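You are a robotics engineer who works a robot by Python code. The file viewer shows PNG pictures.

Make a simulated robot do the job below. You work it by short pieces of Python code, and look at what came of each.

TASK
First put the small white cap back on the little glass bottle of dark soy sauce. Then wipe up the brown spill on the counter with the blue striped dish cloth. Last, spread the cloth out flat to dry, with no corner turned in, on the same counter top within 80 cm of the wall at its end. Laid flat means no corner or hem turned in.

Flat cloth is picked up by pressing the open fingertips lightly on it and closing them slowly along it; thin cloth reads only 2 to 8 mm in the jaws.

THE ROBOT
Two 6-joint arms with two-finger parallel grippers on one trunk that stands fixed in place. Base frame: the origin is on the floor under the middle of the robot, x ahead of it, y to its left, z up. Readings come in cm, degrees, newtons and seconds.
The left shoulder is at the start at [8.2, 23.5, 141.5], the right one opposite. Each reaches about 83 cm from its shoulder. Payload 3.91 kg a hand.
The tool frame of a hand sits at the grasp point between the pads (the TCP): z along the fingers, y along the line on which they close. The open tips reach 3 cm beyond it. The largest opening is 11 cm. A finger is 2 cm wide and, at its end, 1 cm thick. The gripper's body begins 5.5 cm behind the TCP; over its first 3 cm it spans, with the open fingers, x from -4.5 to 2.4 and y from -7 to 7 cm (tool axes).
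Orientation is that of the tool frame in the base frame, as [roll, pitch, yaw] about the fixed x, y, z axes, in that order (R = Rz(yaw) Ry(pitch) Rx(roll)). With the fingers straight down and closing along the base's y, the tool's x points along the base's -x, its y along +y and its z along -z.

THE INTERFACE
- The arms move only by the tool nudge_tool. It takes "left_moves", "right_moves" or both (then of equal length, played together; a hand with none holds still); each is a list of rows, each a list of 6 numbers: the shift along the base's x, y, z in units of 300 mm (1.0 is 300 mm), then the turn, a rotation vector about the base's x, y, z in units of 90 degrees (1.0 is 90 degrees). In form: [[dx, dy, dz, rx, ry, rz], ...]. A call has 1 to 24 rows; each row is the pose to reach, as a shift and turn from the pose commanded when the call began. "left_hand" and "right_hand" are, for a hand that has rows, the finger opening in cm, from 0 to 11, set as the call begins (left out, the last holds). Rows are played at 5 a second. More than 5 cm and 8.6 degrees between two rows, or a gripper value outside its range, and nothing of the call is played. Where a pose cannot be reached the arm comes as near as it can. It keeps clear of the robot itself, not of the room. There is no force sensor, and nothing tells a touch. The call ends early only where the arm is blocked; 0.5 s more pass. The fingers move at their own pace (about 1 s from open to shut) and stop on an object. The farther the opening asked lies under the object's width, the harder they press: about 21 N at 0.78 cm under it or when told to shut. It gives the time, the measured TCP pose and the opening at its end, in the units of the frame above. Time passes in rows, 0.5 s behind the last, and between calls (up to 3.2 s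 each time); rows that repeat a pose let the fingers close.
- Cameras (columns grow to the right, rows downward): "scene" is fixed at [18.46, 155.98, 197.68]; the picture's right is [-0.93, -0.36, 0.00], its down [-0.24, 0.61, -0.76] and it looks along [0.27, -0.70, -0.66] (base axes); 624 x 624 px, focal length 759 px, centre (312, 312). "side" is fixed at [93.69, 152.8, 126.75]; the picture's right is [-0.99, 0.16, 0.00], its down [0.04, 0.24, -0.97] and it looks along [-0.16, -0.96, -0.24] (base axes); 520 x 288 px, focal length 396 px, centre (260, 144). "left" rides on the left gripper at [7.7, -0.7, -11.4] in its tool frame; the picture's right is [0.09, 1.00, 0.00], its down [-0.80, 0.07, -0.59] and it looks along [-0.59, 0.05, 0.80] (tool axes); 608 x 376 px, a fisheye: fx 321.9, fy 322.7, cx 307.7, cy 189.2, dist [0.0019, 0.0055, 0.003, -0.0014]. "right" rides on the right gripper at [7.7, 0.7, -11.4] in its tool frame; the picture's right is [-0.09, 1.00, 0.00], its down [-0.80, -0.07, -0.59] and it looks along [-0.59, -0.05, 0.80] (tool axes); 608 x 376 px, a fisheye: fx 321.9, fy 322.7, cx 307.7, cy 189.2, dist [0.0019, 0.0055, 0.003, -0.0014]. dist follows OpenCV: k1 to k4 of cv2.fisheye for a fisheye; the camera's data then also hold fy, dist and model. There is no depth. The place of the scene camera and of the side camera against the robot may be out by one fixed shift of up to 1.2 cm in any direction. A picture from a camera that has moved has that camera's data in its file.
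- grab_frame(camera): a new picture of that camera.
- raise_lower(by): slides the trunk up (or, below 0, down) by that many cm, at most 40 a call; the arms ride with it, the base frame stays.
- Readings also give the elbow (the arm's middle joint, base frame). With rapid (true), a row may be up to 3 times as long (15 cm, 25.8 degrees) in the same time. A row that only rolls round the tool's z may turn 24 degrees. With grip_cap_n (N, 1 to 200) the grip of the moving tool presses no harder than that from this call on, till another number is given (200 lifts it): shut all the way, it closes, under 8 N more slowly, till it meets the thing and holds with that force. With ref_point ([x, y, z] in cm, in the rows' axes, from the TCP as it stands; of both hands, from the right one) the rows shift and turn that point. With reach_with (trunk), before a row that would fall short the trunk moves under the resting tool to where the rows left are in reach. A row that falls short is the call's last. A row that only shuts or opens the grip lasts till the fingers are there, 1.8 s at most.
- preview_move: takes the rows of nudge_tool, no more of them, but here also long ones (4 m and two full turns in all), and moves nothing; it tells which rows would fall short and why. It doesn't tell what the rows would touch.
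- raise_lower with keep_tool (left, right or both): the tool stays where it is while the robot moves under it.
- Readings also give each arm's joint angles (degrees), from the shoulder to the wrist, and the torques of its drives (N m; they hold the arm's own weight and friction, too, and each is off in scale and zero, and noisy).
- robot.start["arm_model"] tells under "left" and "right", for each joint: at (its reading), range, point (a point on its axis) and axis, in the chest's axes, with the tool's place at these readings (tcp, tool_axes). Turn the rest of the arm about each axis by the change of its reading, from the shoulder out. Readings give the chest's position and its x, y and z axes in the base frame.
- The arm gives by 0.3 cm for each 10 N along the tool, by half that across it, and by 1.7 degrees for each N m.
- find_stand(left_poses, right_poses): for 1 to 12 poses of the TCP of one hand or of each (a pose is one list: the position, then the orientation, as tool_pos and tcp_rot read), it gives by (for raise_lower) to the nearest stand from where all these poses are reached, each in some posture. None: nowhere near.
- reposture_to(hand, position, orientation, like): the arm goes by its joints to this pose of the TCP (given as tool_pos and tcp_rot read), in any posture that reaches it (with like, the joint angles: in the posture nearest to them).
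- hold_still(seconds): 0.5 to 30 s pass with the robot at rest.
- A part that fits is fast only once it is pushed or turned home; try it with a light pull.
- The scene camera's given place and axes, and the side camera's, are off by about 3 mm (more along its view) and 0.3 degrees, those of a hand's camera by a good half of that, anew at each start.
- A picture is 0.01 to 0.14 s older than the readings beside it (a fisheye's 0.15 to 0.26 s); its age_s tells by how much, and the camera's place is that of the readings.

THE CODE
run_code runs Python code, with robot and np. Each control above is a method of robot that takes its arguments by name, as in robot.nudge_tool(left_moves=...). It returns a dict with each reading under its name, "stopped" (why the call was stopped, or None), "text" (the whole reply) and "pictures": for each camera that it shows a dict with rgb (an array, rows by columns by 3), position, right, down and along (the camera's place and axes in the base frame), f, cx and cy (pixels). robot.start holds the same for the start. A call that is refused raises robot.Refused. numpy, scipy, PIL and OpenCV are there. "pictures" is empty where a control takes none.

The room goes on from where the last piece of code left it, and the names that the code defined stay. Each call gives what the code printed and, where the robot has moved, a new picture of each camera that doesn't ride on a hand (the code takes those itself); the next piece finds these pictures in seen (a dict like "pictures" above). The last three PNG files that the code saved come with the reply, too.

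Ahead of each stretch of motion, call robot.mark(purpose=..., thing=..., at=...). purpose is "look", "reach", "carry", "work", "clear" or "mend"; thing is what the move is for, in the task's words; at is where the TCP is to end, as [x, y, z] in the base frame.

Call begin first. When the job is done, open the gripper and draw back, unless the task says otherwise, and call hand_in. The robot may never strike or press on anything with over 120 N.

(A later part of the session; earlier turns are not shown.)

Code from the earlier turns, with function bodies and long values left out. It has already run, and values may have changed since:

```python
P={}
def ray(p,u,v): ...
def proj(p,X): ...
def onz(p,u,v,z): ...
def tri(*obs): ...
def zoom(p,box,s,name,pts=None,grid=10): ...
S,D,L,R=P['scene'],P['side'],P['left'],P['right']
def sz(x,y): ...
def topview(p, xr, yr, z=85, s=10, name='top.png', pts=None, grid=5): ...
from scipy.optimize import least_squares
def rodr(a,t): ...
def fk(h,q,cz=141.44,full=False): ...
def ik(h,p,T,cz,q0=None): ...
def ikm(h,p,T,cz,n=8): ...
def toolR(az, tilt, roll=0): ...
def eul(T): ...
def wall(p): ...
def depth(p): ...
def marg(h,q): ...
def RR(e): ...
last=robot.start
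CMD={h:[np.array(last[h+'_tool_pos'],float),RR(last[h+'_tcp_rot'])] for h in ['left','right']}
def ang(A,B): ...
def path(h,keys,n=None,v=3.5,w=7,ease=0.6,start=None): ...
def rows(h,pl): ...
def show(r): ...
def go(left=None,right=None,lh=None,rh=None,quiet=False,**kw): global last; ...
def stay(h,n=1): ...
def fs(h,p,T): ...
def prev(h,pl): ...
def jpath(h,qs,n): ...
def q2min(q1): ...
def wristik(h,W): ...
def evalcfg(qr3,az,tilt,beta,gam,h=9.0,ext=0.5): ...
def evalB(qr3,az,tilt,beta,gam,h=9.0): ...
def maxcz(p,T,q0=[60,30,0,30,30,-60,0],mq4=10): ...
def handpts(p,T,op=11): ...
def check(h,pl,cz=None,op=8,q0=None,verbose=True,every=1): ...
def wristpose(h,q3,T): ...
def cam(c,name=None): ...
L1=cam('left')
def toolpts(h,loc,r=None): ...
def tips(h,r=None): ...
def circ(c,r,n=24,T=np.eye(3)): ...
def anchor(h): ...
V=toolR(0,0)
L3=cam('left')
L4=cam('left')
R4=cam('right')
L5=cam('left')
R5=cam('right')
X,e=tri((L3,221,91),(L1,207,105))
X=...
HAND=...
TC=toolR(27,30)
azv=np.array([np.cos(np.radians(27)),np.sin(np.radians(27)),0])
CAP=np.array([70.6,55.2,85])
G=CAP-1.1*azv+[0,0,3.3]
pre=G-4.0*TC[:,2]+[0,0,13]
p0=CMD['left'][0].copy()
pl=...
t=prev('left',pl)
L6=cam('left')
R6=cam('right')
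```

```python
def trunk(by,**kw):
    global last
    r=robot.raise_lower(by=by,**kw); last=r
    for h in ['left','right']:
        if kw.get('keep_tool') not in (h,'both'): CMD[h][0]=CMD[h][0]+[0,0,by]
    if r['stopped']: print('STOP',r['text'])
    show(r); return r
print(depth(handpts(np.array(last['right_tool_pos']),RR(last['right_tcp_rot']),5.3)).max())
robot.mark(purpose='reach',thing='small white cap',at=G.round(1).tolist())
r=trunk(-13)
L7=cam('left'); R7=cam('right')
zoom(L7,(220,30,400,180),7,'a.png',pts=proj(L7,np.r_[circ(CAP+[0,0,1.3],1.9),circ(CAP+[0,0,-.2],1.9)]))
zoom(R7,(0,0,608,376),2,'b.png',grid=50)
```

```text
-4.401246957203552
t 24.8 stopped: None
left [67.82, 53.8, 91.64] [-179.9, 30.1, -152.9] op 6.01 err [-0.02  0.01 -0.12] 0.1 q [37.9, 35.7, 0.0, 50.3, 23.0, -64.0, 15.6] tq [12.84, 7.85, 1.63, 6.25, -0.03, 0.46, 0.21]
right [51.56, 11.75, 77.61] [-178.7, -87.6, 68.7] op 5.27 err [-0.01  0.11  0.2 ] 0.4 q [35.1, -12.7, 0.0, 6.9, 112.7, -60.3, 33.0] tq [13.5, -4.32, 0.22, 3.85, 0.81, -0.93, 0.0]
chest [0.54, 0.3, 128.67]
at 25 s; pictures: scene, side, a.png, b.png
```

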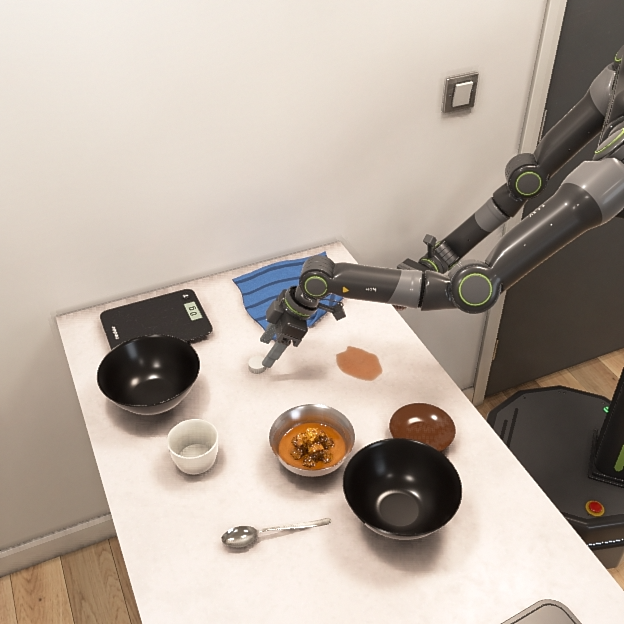

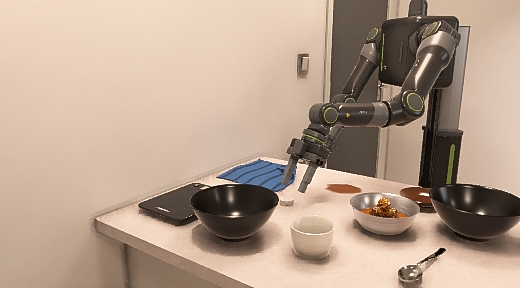

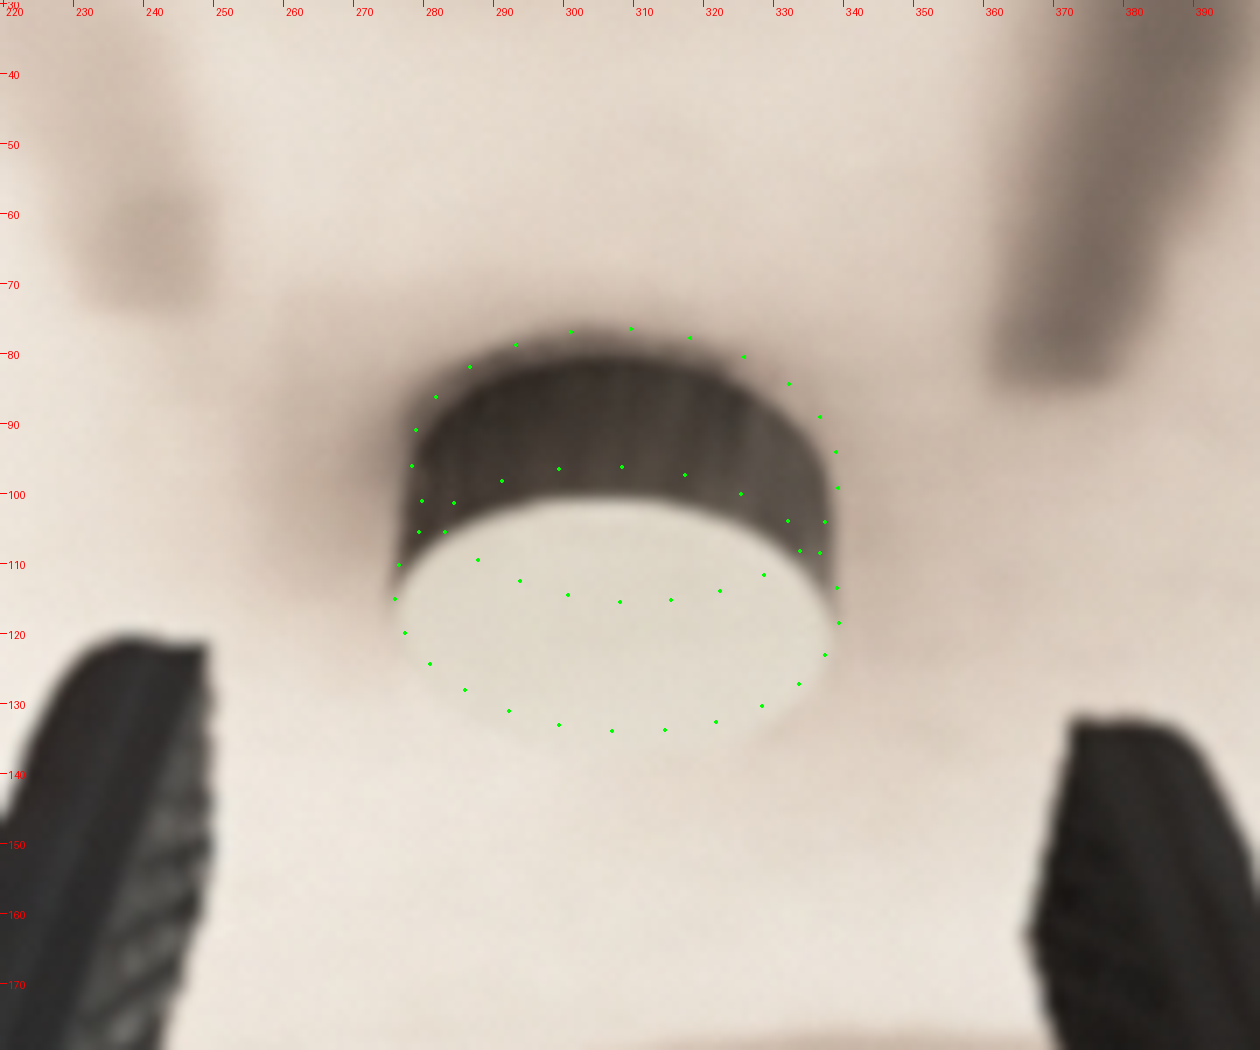

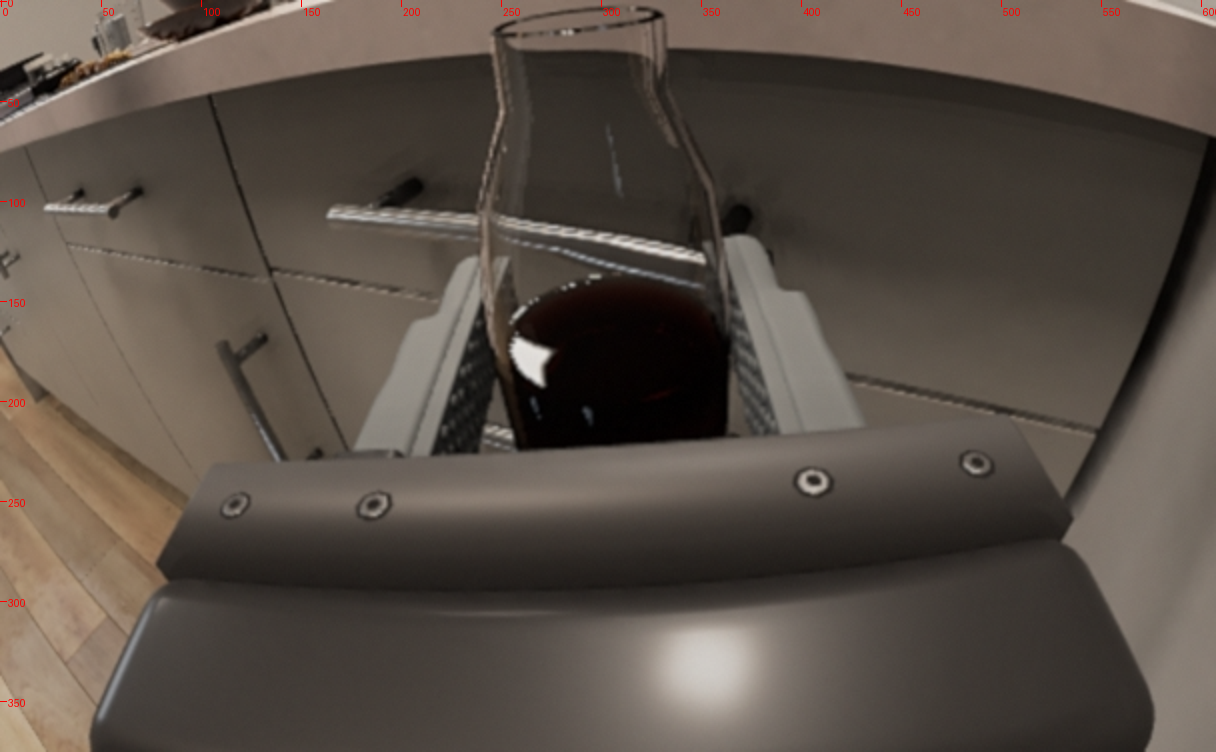

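```python
def enh(p,box,s,name,lo,hi,pts=None,grid=10):
    a=np.clip((p['rgb'].astype(float)-lo)/(hi-lo),0,1)*255
    zoom(a.astype(np.uint8),box,s,name,pts=pts,grid=grid)
from scipy.ndimage import gaussian_filter
def chroma(p,box,s,name,pts=None):
    a=p['rgb'].astype(float); c=gaussian_filter(a[...,0]-a[...,1],1.0); x0,y0,x1,y1=box; sub=c[y0:y1,x0:x1]; lo,hi=np.percentile(sub,[2,98])
    g=(np.clip((c-lo)/(hi-lo),0,1)*255).astype(np.uint8); zoom(np.dstack([g]*3),box,s,name,pts=pts)
chroma(L6,(280,0,360,40),12,'a.png',pts=proj(L6,circ(CAP+[0,0,1.3],1.9)))
chroma(L7,(260,70,360,150),10,'b.png')
for zc in [84.7,84.85,85.0]:
    a=onz(L7,305.5-1.2,80-.5,zc); o,d=ray(L7,304-1.2,100.3-.5); t=((a-o)[:2]@d[:2])/(d[:2]@d[:2]); b=o+t*d
    l=onz(L7,275.3-1.2,117-.5,b[2]); rr=onz(L7,338.7-1.2,121-.5,b[2])
    print(zc,a,b,'dia',np.linalg.norm(l-rr),'centre',(l+rr)/2, a+azv*np.linalg.norm(l-rr)/2)
```

```text
84.7 [69.44 54.18 84.7 ] [69.44 54.18 86.27] dia 3.8425048832326367 centre [70.85 55.23 86.27] [71.15 55.05 84.7 ]
84.85 [69.3  54.1  84.85] [69.3 54.1 86.4] dia 3.7985402964679706 centre [70.69 55.14 86.4 ] [70.99 54.96 84.85]
85.0 [69.16 54.03 85.  ] [69.16 54.03 86.53] dia 3.754575709703298 centre [70.53 55.05 86.53] [70.83 54.88 85.  ]
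at 25 s; pictures: a.png, b.png
```

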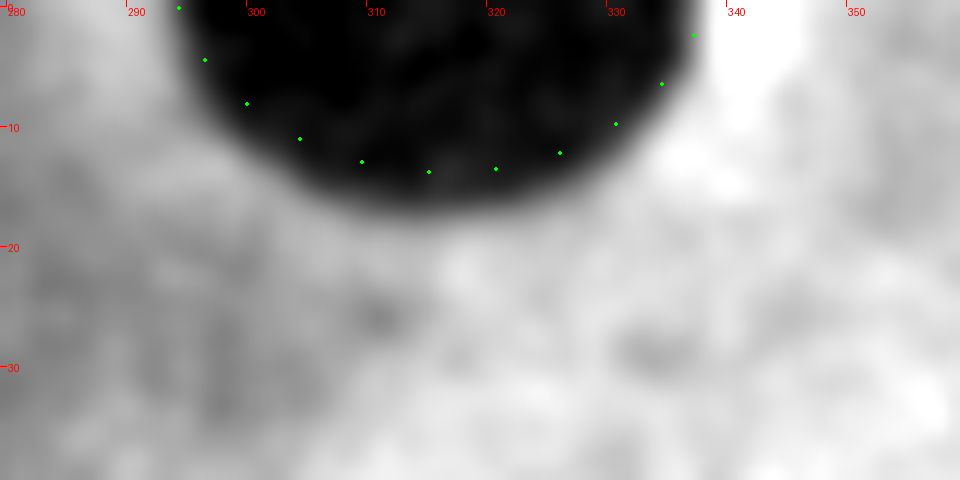

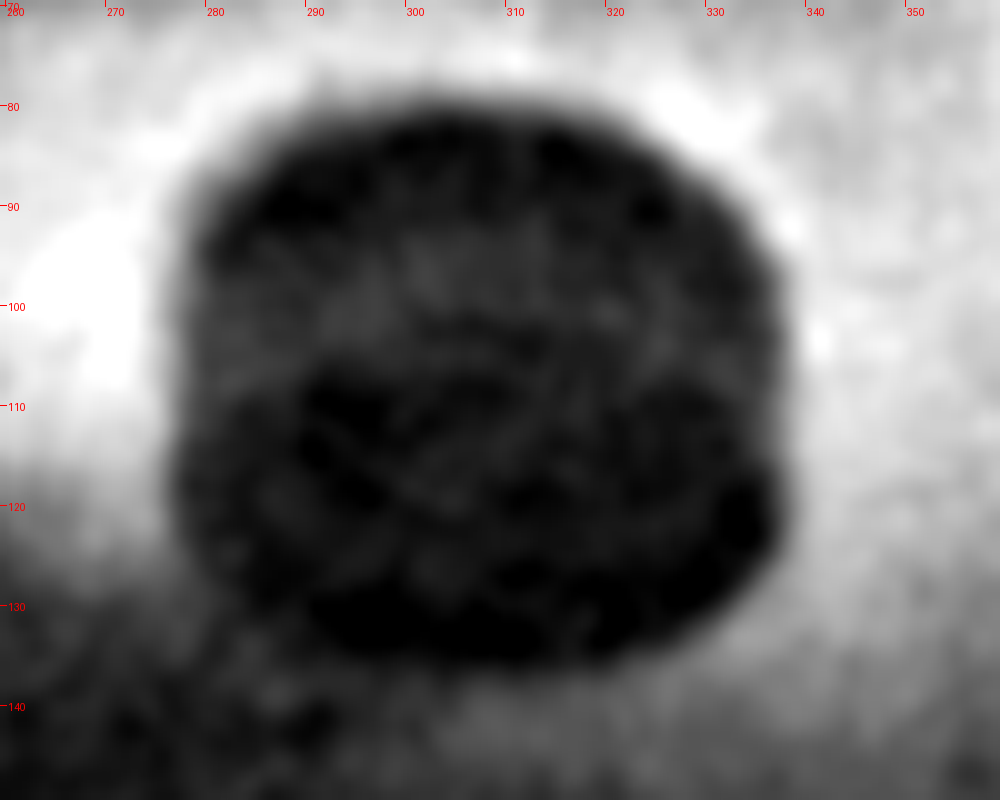

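```python
ZC=84.8
CAP=np.array([70.88,55.2,ZC]); G=CAP-1.1*azv+[0,0,3.37]
pl=path('left',[(G,TC)],n=5); print(prev('left',pl))
robot.mark(purpose='reach',thing='small white cap',at=G.round(1).tolist())
r=go(left=pl)
L8=cam('left')
zoom(L8,(220,70,400,200),7,'a.png',pts=proj(L8,np.r_[circ(CAP+[0,0,1.55],1.9),circ(CAP,1.9)]))
```

```text
every row is in reach
t 26.7 stopped: None
left [69.89, 54.78, 88.12] [-179.9, 30.1, -152.9] op 6.04 err [-0.01  0.08 -0.05] 0.1 q [46.0, 33.3, 0.0, 28.6, 22.8, -51.0, 9.1] tq [13.91, 7.06, 1.53, 5.63, 0.25, 0.26, 0.23]
right [51.57, 11.76, 77.56] [-177.8, -87.5, 67.6] op 5.27 err [0.   0.12 0.15] 0.5 q [35.0, -12.7, 0.0, 6.9, 112.7, -60.3, 33.0] tq [14.18, -3.85, 0.07, 3.86, 0.66, -1.01, 0.0]
chest [0.77, 0.19, 128.68]
at 27 s; pictures: scene, side, a.png
```

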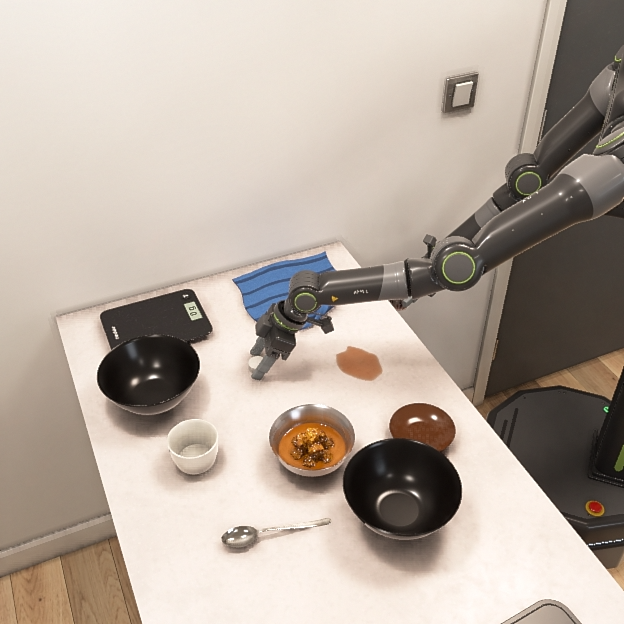

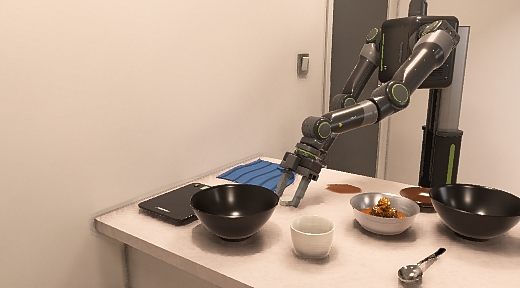

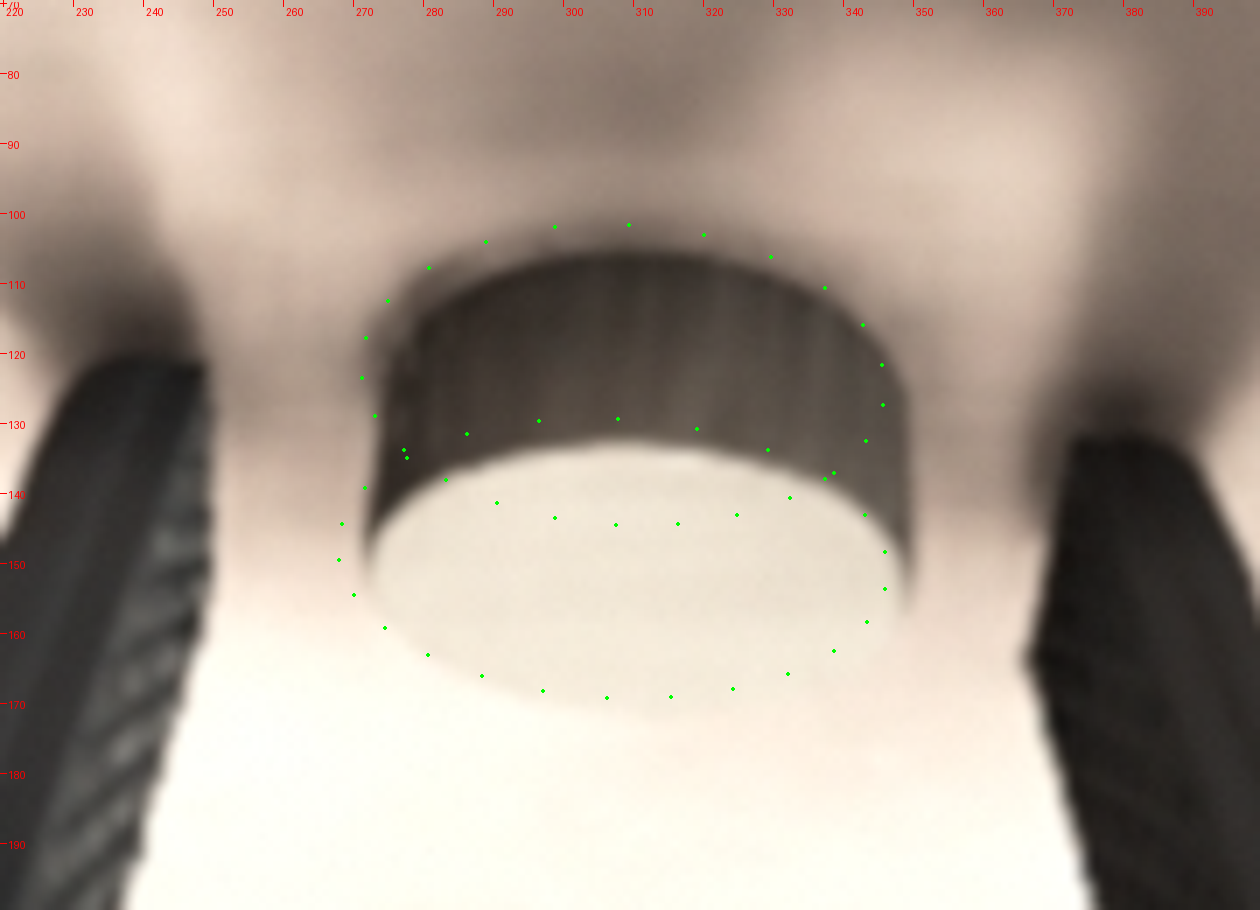

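```python
r=go(left=stay('left',3),lh=0,quiet=True); print(last['left_opening'])
L9=cam('left')
C2=np.array([62,52.3,ZC]); G2=C2-1.1*azv+[0,0,3.37]
pl=path('left',[(G+0.15*(G2-G)+[0,0,0.7],TC),(G+0.85*(G2-G)+[0,0,0.7],TC),(G2,TC)],n=8)
robot.mark(purpose='carry',thing='small white cap',at=G2.round(1).tolist())
r=go(left=pl)
L10=cam('left')
zoom(L9,(220,70,400,200),6,'a.png')
zoom(L10,(220,70,400,200),6,'b.png',pts=proj(L10,np.r_[circ(C2+[0,0,1.55],1.9),circ(C2,1.9)]))
def spiral(c,n,az0,az1,t0,t1,z0,z1,s0=0.4):
    out=[]
    for i in range(1,n+1):
        u=i/n; ut=min(1,u*2.2); ut=ut*ut*(3-2*ut); ua=np.interp(u,[0,.15,.85,1],[0,.06,.94,1])
        az=az0+(az1-az0)*ua; t=t0+(t1-t0)*ut; T=toolR(az,t)
        tip=np.array([c[0],c[1],z0+(z1-z0)*ut])+s0*(1-ut)*azv
        out.append((tip-3*T[:,2],T))
    return out
sp=spiral(C2,15,27,117,30,0,85.57,85.15)
check('left',sp,op=5.6,every=2); print(prev('left',sp))
```

```text
3.66
t 30.7 stopped: None
left [60.88, 51.88, 88.11] [-179.7, 29.9, -152.9] op 3.66 err [-0.14  0.08 -0.06] 0.3 q [23.2, 35.7, 0.0, 69.3, 23.0, -67.4, 22.5] tq [10.11, 7.47, 1.25, 5.65, 0.01, 0.42, 0.17]
right [51.54, 11.73, 77.61] [-178.3, -87.6, 68.2] op 5.27 err [-0.03  0.09  0.2 ] 0.4 q [35.1, -12.7, 0.0, 6.9, 112.7, -60.3, 33.1] tq [13.64, -4.17, -0.18, 4.08, 0.77, -0.98, -0.04]
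chest [0.45, 0.22, 128.75]
0 [61.1 51.8 88.2] [ 24.  35.   0.  68.  22. -70.  25.] e0.00 m45 q2m 47.6 wall hand 31.3 wrist 40.3 depth 29.5 zmin 85.1 elb [ 25.  43. 104.] step 0.1 3.0
2 [61.5 51.8 88.3] [ 32.  35.   0.  58.  23. -79.  29.] e0.00 m36 q2m 49.5 wall hand 30.6 wrist 38.4 depth 29.6 zmin 85.1 elb [ 29.  42. 106.] step 0.2 8.7
4 [61.9 52.1 88.2] [ 43.  35.   0.  38.  26. -83.  36.] e0.00 m32 q2m 52.5 wall hand 30.2 wrist 37.3 depth 31.5 zmin 85.1 elb [ 34.  41. 110.] step 0.2 9.6
6 [62.  52.3 88.2] [ 50.  35.   0.  24.  27. -82.  46.] e0.00 m22 q2m 54.3 wall hand 30.2 wrist 37.6 depth 32.6 zmin 85.2 elb [ 36.  41. 113.] step 0.1 7.6
8 [62.  52.3 88.2] [ 50.  35.   0.  24.  27. -82.  61.] e0.00 m22 q2m 54.3 wall hand 30.2 wrist 37.6 depth 33.5 zmin 85.2 elb [ 36.  41. 113.] step 0.0 7.5
10 [62.  52.3 88.2] [ 50.  35.   0.  24.  27. -82.  76.] e0.00 m22 q2m 54.3 wall hand 28.8 wrist 37.6 depth 34.3 zmin 85.2 elb [ 36.  41. 113.] step 0.0 7.5
12 [62.  52.3 88.2] [ 50.  35.   0.  24.  27. -82.  90.] e0.00 m22 q2m 54.3 wall hand 28.1 wrist 37.6 depth 34.7 zmin 85.2 elb [ 36.  41. 113.] step 0.0 6.3
14 [62.  52.3 88.2] [ 50.  35.   0.  24.  27. -82.  95.] e0.00 m22 q2m 54.3 wall hand 28.0 wrist 37.6 depth 34.7 zmin 85.2 elb [ 36.  41. 113.] step 0.0 2.4
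every row is in reach
at 31 s; pictures: scene, side, a.png, b.png
```

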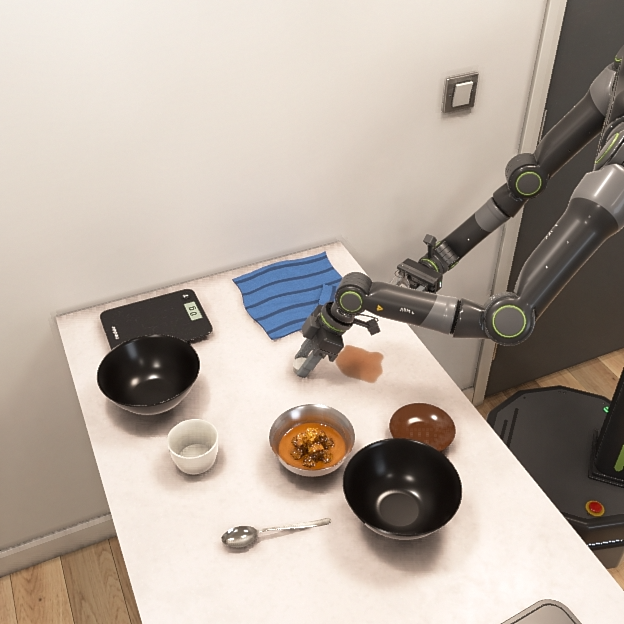

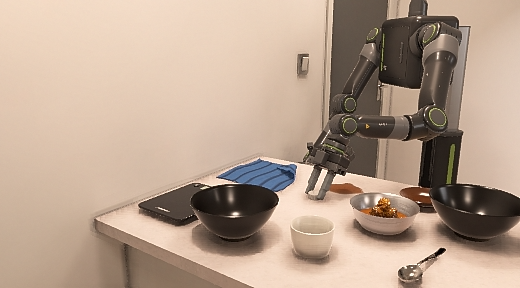

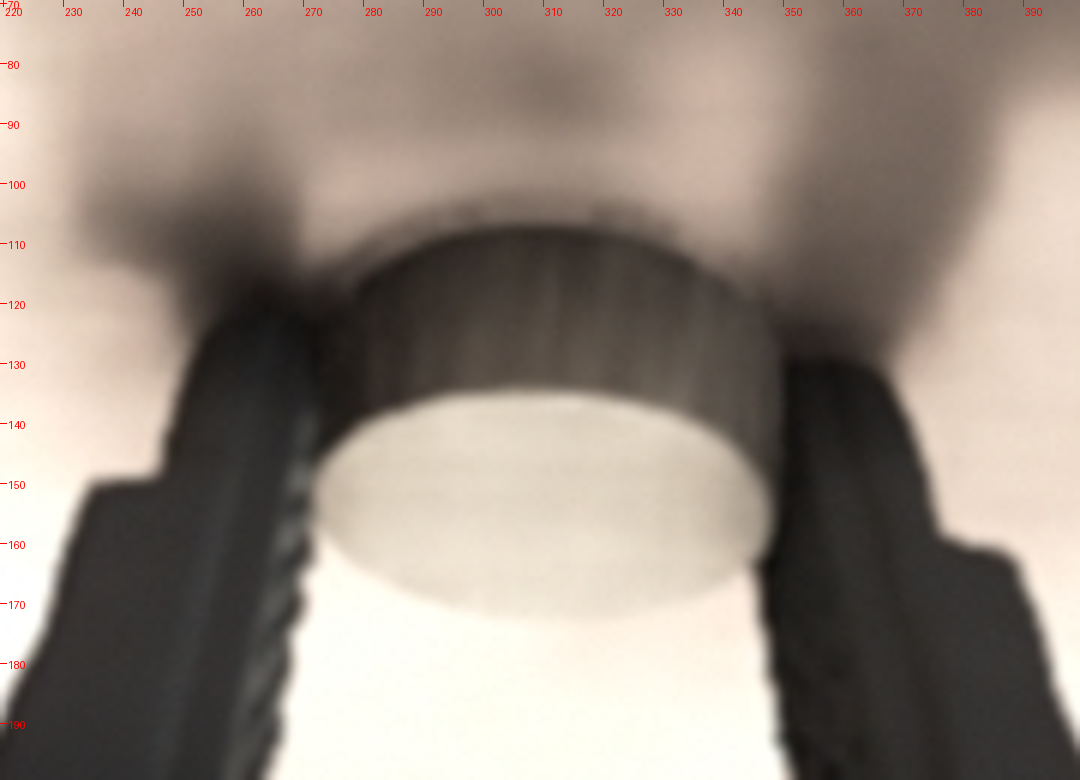

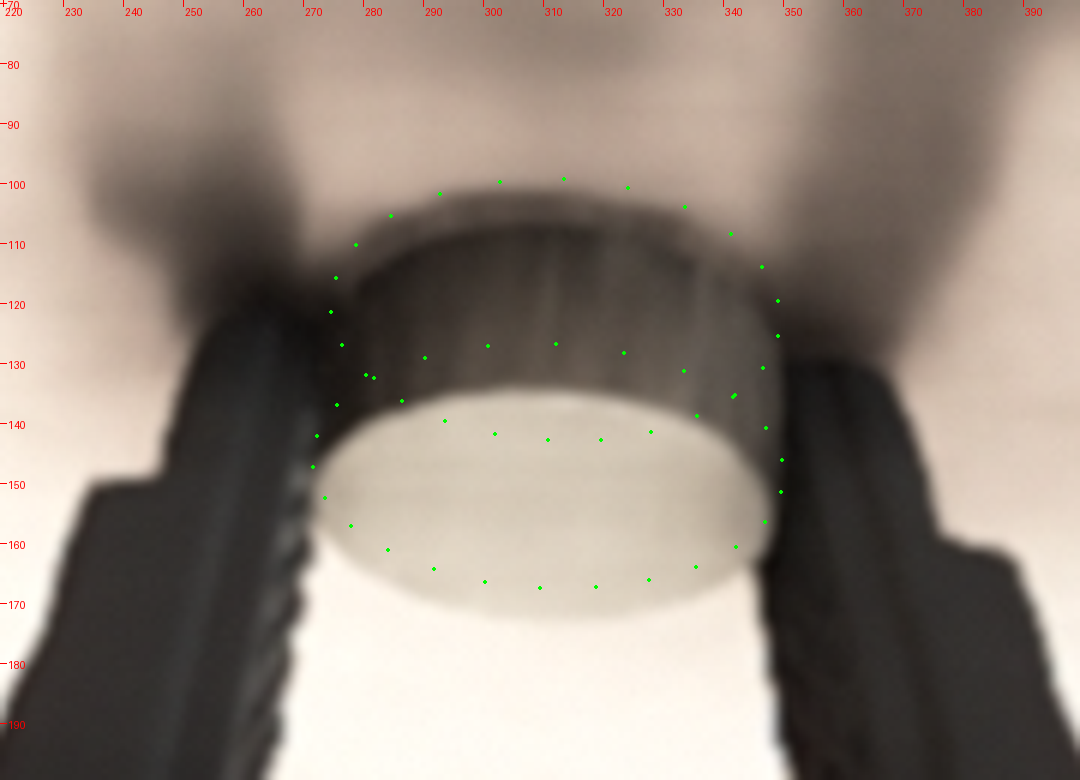

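```python
c=C2+0.15*azv
sp=[]
for u in [.12,.36,.62,.86,1]:
    T=toolR(27,30*(1-u)); tip=np.array([c[0],c[1],85.57+(85.25-85.57)*u])+0.25*(1-u)*azv
    sp.append((tip-3*T[:,2],T))
for a in [38,60,82,104,117]: sp.append((sp[4][0],toolR(a,0)))
print(prev('left',sp))
robot.mark(purpose='reach',thing='small white cap',at=sp[-1][0].round(1).tolist())
r=go(left=stay('left',3)+sp,lh=5.8)
L11=cam('left')
def toolcam(h):
    # camera in the tool frame, averaged from readings
    return TCAM[h]
TCAM={}
for h,p,rd in [('left',L11,last),('right',R7,None)]:
    pass
def mk_toolcam(h):
    r=robot.grab_frame(camera=h); p=r['pictures'][h]
    P0=np.array(last[h+'_tool_pos']); T=RR(last[h+'_tcp_rot'])
    q=dict(p); q['position']=T.T@(p['position']-P0)
    for k in ['right','down','along']: q[k]=T.T@p[k]
    return q
TL=mk_toolcam('left'); TL['cx']+=1.2; TL['cy']+=0.5
print({k:v for k,v in TL.items() if k!='rgb'})
zoom(L11,(220,70,400,200),7,'a.png',pts=proj(TL,np.r_[circ([0,0,3.35],1.87),circ([0,0,1.8],1.87)]))
```

```text
every row is in reach
t 34.5 stopped: None
left [62.2, 52.51, 88.03] [179.7, 0.2, -63.0] op 5.76 err [ 0.07  0.14 -0.22] 0.4 q [52.5, 35.4, 0.0, 19.1, 26.7, -79.3, 93.2] tq [14.83, 7.03, 1.4, 4.96, 0.19, 0.09, 0.13]
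right [51.51, 11.76, 77.41] [-177.6, -87.8, 67.6] op 5.28 err [-0.06  0.12  0.  ] 0.2 q [35.1, -12.7, 0.0, 6.9, 112.7, -60.5, 33.1] tq [13.97, -4.4, 0.1, 3.6, 0.72, -0.96, 0.0]
chest [0.6, 0.23, 128.44]
{'position': array([  7.83,  -0.89, -11.5 ]), 'right': array([ 0.09,  1.  , -0.  ]), 'down': array([-0.8 ,  0.07, -0.59]), 'along': array([-0.59,  0.05,  0.8 ]), 'f': 321.9, 'cx': 308.9, 'cy': 189.7, 'fy': 322.7, 'dist': array([ 0.  ,  0.01,  0.  , -0.  ]), 'model': 'fisheye', 'age_s': 0.222}
at 35 s; pictures: scene, side, a.png
```

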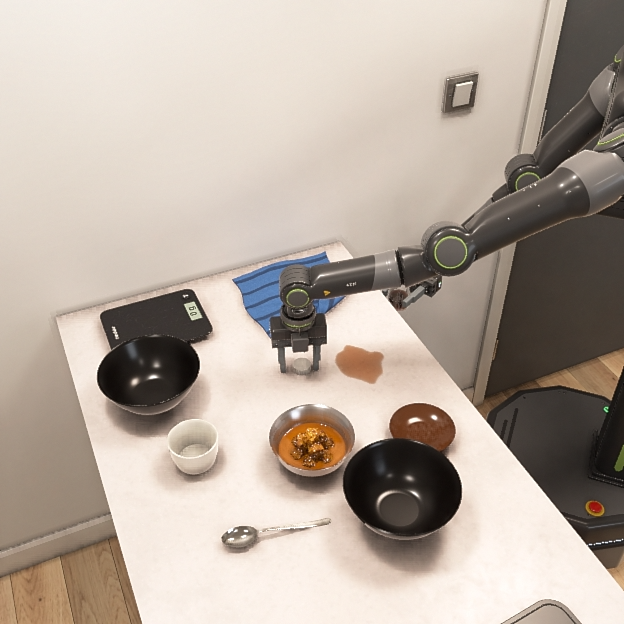

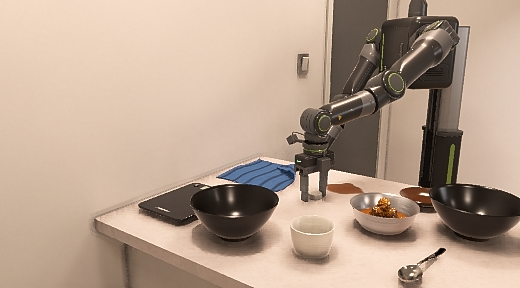

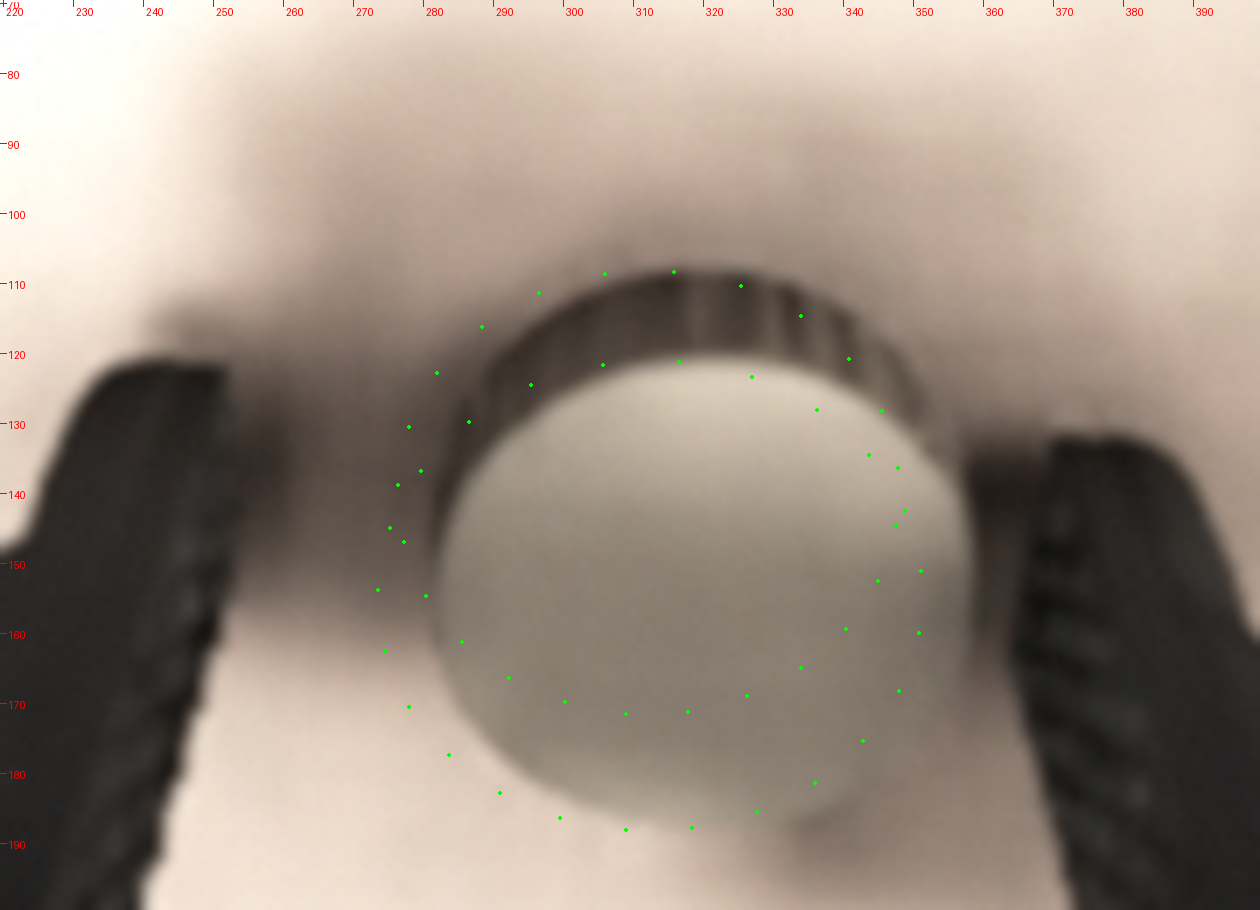

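```python
r=robot.grab_frame(camera='left'); print([k for k in r.keys()]); print(r['text'][:600])
def nomcam(h):
    sgn=1 if h=='left' else -1
    al=np.array([-0.5905,0.0517*sgn,0.8054]); rt=np.array([0.0882*sgn,0.9961,0.0]); rt-=al*(rt@al); rt/=np.linalg.norm(rt); al/=np.linalg.norm(al)
    q=dict(P[h]); q.update(position=np.array([7.7,-0.7*sgn,-11.4]),along=al,right=rt,down=np.cross(al,rt)); return q
for h in ['left','right']:
    p=P[h]; T=RR(robot.start[h+'_tcp_rot']); P0=np.array(robot.start[h+'_tool_pos'])
    print(h,(T.T@(p['position']-P0)).round(3).tolist(),[(T.T@p[k]).round(4).tolist() for k in ['right','down','along']])
def mk(h):
    p=P[h]; T=RR(robot.start[h+'_tcp_rot']); P0=np.array(robot.start[h+'_tool_pos']); q=dict(p); q['position']=T.T@(p['position']-P0)
    for k in ['right','down','along']: q[k]=T.T@p[k]
    return q
TL=mk('left'); TR=mk('right')
w=6.52/2; print(proj(TL,[[x,y,3] for x in(1,-1) for y in(-w,w)]))
w=8.5/2; print(proj(TR,[[x,y,3] for x in(1,-1) for y in(-w,w)]))
for z in [1.5,1.7,1.9]:
    pts=np.array([onz(TL,u-1.2,v-.5,z) for u,v in [(320,120.3),(281.5,155),(358.5,151),(320,188.3),(291,133),(349,131),(293,179)]])
    f=lambda x:np.hypot(pts[:,0]-x[0],pts[:,1]-x[1])-x[2]
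    s=least_squares(f,[0,0,1.9]); print(z,s.x,np.abs(s.fun).max().round(3))
```

```text
['stopped', 'text', 'taken', 'pictures']
taken
left [7.71, -0.72, -11.514] [[0.0877, 0.9961, 0.0032], [-0.8002, 0.0723, -0.5954], [-0.5933, 0.0496, 0.8034]]
right [7.612, 0.877, -11.545] [[-0.0871, 0.9963, 0.0005], [-0.8011, -0.0698, -0.5945], [-0.5922, -0.0521, 0.8041]]
[[245.76 119.34]
 [375.46 129.99]
 [246.13 153.94]
 [368.25 163.34]]
[[219.28 130.56]
 [386.9  116.99]
 [227.48 163.49]
 [385.54 151.6 ]]
1.5 [0.07 0.45 1.84] 0.027
1.7 [-0.04  0.47  1.86] 0.027
1.9 [-0.16  0.48  1.89] 0.027
at 35 s; pictures: none, as the robot has not moved
```

```python
TL['cx']=307.9; TL['cy']=191.0
def fitc(C,uv,z):
    pts=np.array([onz(C,u,v,z) for u,v in uv]); s=least_squares(lambda x:np.hypot(pts[:,0]-x[0],pts[:,1]-x[1])-x[2],[pts[:,0].mean(),pts[:,1].mean(),1.5]); return s.x.round(2),np.abs(s.fun).max().round(3)
for z in [1.3,1.5,1.7]: print('mouth in tool at handover',z,fitc(TL,[(310,130.3),(310,184.3),(279,156),(339.5,159),(286,174),(333,176)],z))
print(HAND)
robot.mark(purpose='reach',thing='small white cap',at=last['left_tool_pos'])
r=go(left=stay('left',3),lh=0)
L12=cam('left')
over=np.array([HAND['cl'][0]+0.05,HAND['cl'][1],88.5])
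p0=CMD['left'][0]
pl=path('left',[(p0+[-0.5,-1.5,2.5],toolR(119,0)),([58,36,91.3],toolR(136,0)),([54,20,89.8],toolR(153,0)),(over,toolR(160,0))],n=20)
check('left',pl,op=4,every=3); t=prev('left',pl); print(t)
turn=[(over+[0,0,-2],toolR(a,0)) for a in np.linspace(160,-172,4)]
print(prev('left',[pl[8],pl[-1]]+turn))
```

```text
mouth in tool at handover 1.3 (array([ 0.1 , -0.01,  1.43]), np.float64(0.052))
mouth in tool at handover 1.5 (array([-0.02,  0.  ,  1.46]), np.float64(0.052))
mouth in tool at handover 1.7 (array([-0.14,  0.02,  1.48]), np.float64(0.053))
{'left': array([51.71, 12.41, 98.69]), 'right': array([51.6 , 11.62, 90.49]), 'cl': array([51.89, 12.41, 98.6 ]), 'chest': [0.66, -0.01, 141.5]}
t 35.9 stopped: None
left [62.38, 52.61, 88.06] [179.8, 0.1, -63.1] op 3.68 err [ 0.25  0.24 -0.19] 0.2 q [53.1, 35.4, 0.0, 17.7, 26.7, -78.7, 92.7] tq [14.05, 6.94, 1.74, 5.46, 0.34, 0.08, 0.16]
right [51.47, 11.75, 77.43] [-177.7, -87.9, 67.8] op 5.28 err [-0.1   0.11  0.02] 0.2 q [35.1, -12.7, 0.0, 6.9, 112.7, -60.5, 33.1] tq [14.14, -4.83, 0.17, 3.8, 0.69, -0.97, 0.01]
chest [0.55, 0.2, 128.44]
0 [62.  52.1 88.9] [ 49.  36.   0.  29.  28. -85.  97.] e0.00 m27 q2m 54.4 wall hand 27.8 wrist 37.4 depth 34.6 zmin 85.9 elb [ 36.  41. 112.] step 0.7 0.4
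3 [60.8 47.8 91. ] [ 41.  34.   0.  51.  29. -96. 112.] e0.00 m19 q2m 51.4 wall hand 25.6 wrist 35.3 depth 30.6 zmin 88.0 elb [ 33.  41. 109.] step 2.1 2.7
6 [59.  40.3 91.3] [  35.   28.    0.   68.   27. -105.  130.] e0.00 m10 q2m 43.8 wall hand 21.6 wrist 31.2 depth 23.8 zmin 88.3 elb [ 31.  39. 105.] step 2.7 2.7
9 [57.3 33.  91.2] [  32.   20.    0.   79.   21. -111.  144.] e0.00 m4 q2m 34.8 wall hand 17.7 wrist 27.3 depth 17.4 zmin 88.2 elb [ 30.  34. 102.] step 2.4 2.5
12 [55.5 26.  90.6] [  30.   11.    0.   85.   12. -114.  154.] e0.00 m1 q2m 24.5 wall hand 13.9 wrist 23.6 depth 11.4 zmin 87.6 elb [28. 29. 99.] step 2.4 2.5
15 [53.7 19.  89.7] [  28.   -0.    0.   88.    1. -115.  161.] e0.16 m0 q2m 13.0 wall hand 10.3 wrist 19.9 depth 5.3 zmin 86.7 elb [27. 22. 98.] step 2.4 2.3
18 [52.1 13.  88.6] [  26.  -10.    0.   89.   -8. -114.  167.] e0.00 m1 q2m 2.7 wall hand 7.3 wrist 16.8 depth -0.1 zmin 85.6 elb [25. 17. 98.] step 1.6 1.4
19 [51.9 12.4 88.5] [  26.  -11.    0.   88.   -9. -113.  167.] e0.00 m2 q2m 1.7 wall hand 7.1 wrist 16.5 depth -0.7 zmin 85.5 elb [25. 16. 98.] step 0.6 0.5
every row is in reach
every row is in reach
at 36 s; pictures: scene, side
```

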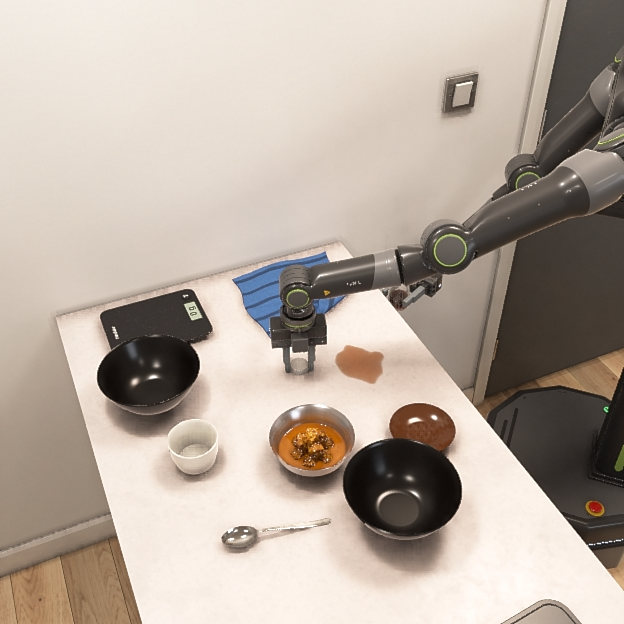

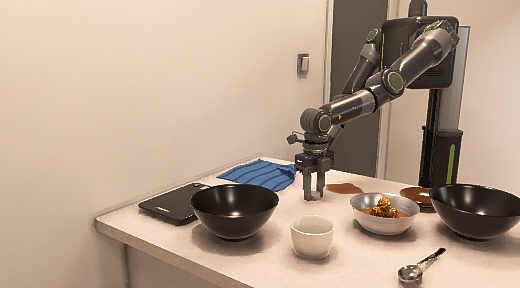

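```python
robot.mark(purpose='carry',thing='small white cap',at=over.round(1).tolist())
r=go(left=pl)
L13=cam('left'); R13=cam('right')
zoom(L13,(220,40,400,200),6,'a.png',pts=proj(TL,np.r_[circ([0,0,3.25],1.87),circ([0,0,1.7],1.87)]))
zoom(R13,(220,0,380,100),8,'b.png')
zoom(L13,(0,0,608,376),2,'c.png',grid=50)
```

```text
t 41.0 stopped: None
left [51.93, 12.4, 88.49] [179.8, 0.2, -20.0] op 3.68 err [-0.01 -0.01 -0.01] 0.3 q [25.5, -10.6, 0.0, 88.3, -8.8, -113.0, 167.1] tq [9.8, -1.45, 1.5, 5.81, 0.28, 0.09, 0.19]
right [51.48, 11.66, 77.49] [-177.5, -87.8, 67.5] op 5.28 err [-0.09  0.02  0.08] 0.2 q [35.2, -12.7, 0.0, 6.8, 112.7, -60.4, 33.1] tq [13.75, -4.34, -0.2, 4.04, 0.76, -0.91, -0.03]
chest [0.45, -0.0, 128.54]
at 41 s; pictures: scene, side, a.png, b.png, c.png
```

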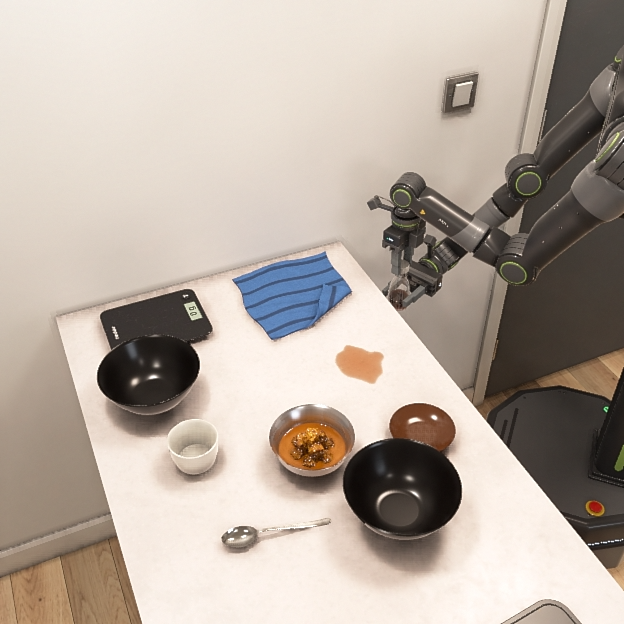

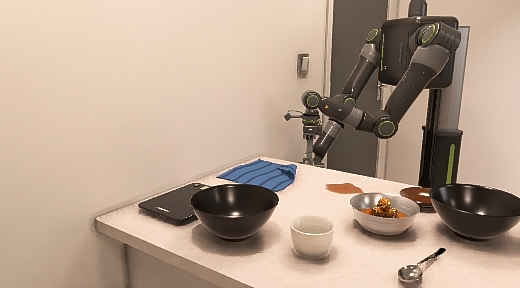

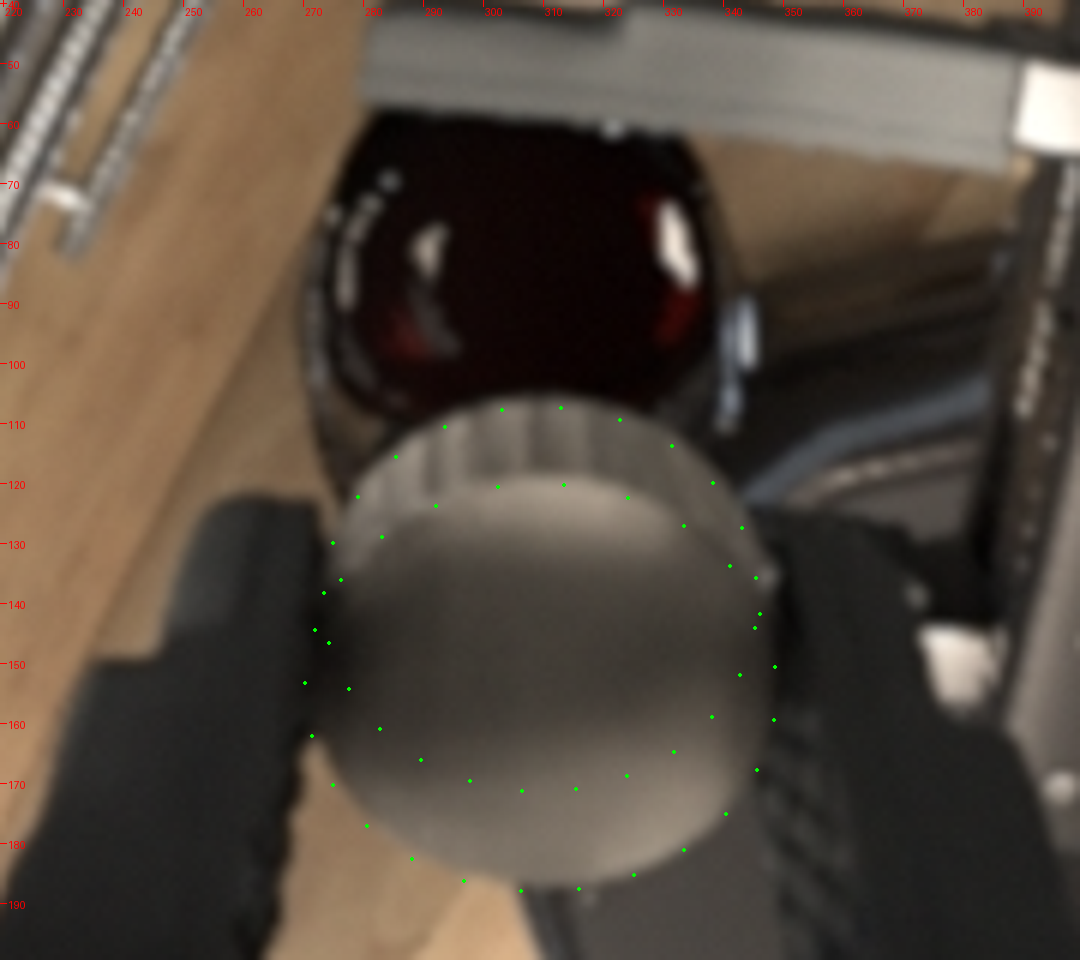

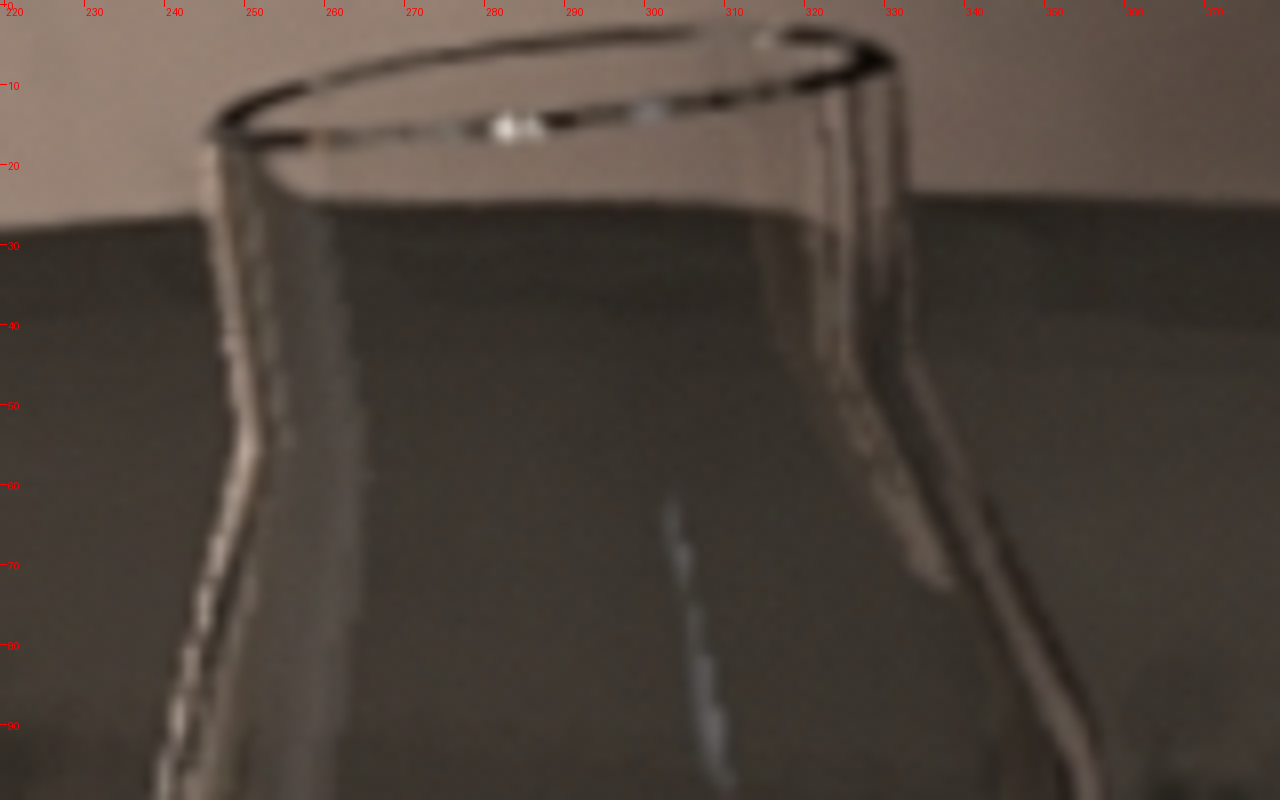

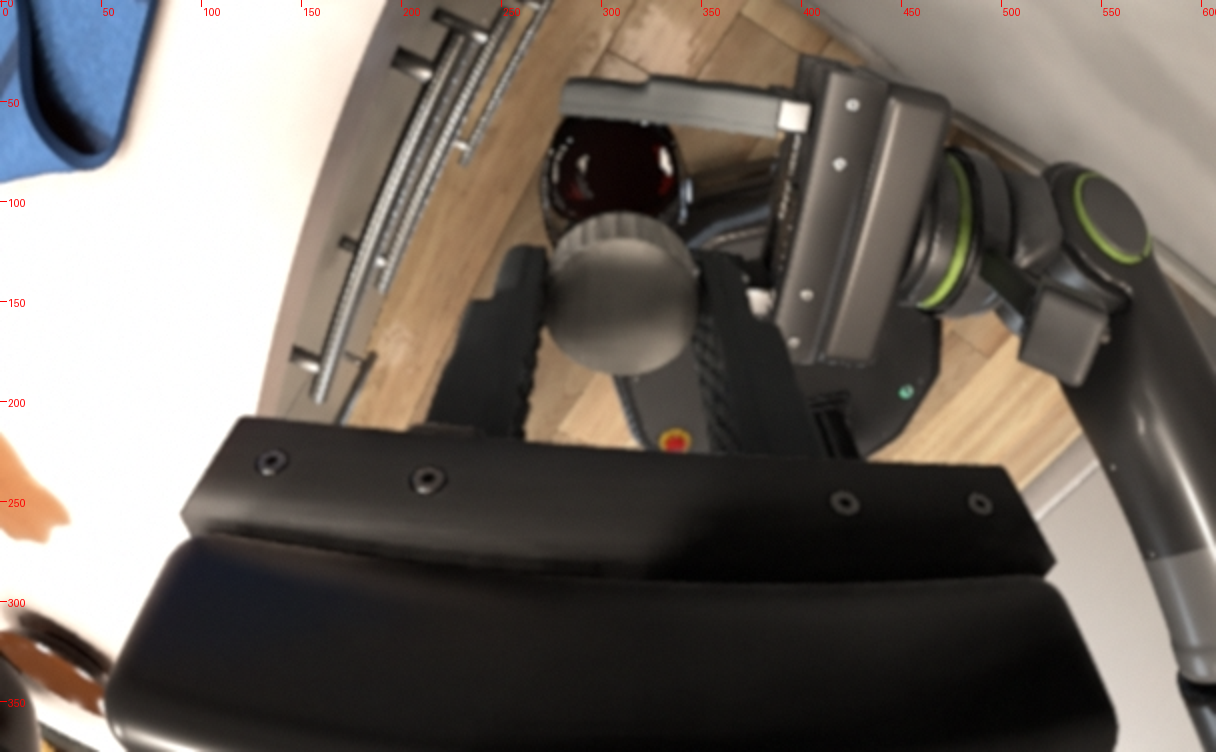

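```python
print(proj(TL,[[0,0,8],[0,0,10],[0,0,12],[0,0,7]]))
A0=160
t1=np.array([51.68,12.42,87.6])
robot.mark(purpose='carry',thing='small white cap',at=[51.7,12.4,86.4])
r=go(left=path('left',[(t1,toolR(A0,0))],n=3))
L14=cam('left'); R14=cam('right')
bod=np.r_[circ([0,0,13.3-4.5],2.67,48)]
enh(L14,(240,40,380,150),8,'a.png',0,140,pts=proj(TL,bod))
zoom(R14,(210,0,370,70),8,'b.png')
```

```text
[[309.52 107.1 ]
 [309.48  96.68]
 [309.45  87.84]
 [309.54 113.03]]
t 41.9 stopped: None
left [51.54, 12.48, 87.51] [179.8, 0.2, -20.0] op 3.68 err [-0.14  0.06 -0.09] 0.3 q [24.7, -10.6, 0.0, 87.8, -9.0, -111.8, 167.0] tq [9.72, -2.04, 1.73, 6.36, 0.24, 0.06, 0.15]
right [51.48, 11.66, 77.49] [-177.3, -87.9, 67.3] op 5.28 err [-0.09  0.02  0.08] 0.1 q [35.2, -12.7, 0.0, 6.8, 112.7, -60.4, 33.1] tq [13.99, -4.21, 0.12, 3.86, 0.71, -0.97, 0.03]
chest [0.45, -0.01, 128.54]
at 42 s; pictures: scene, side, a.png, b.png
```

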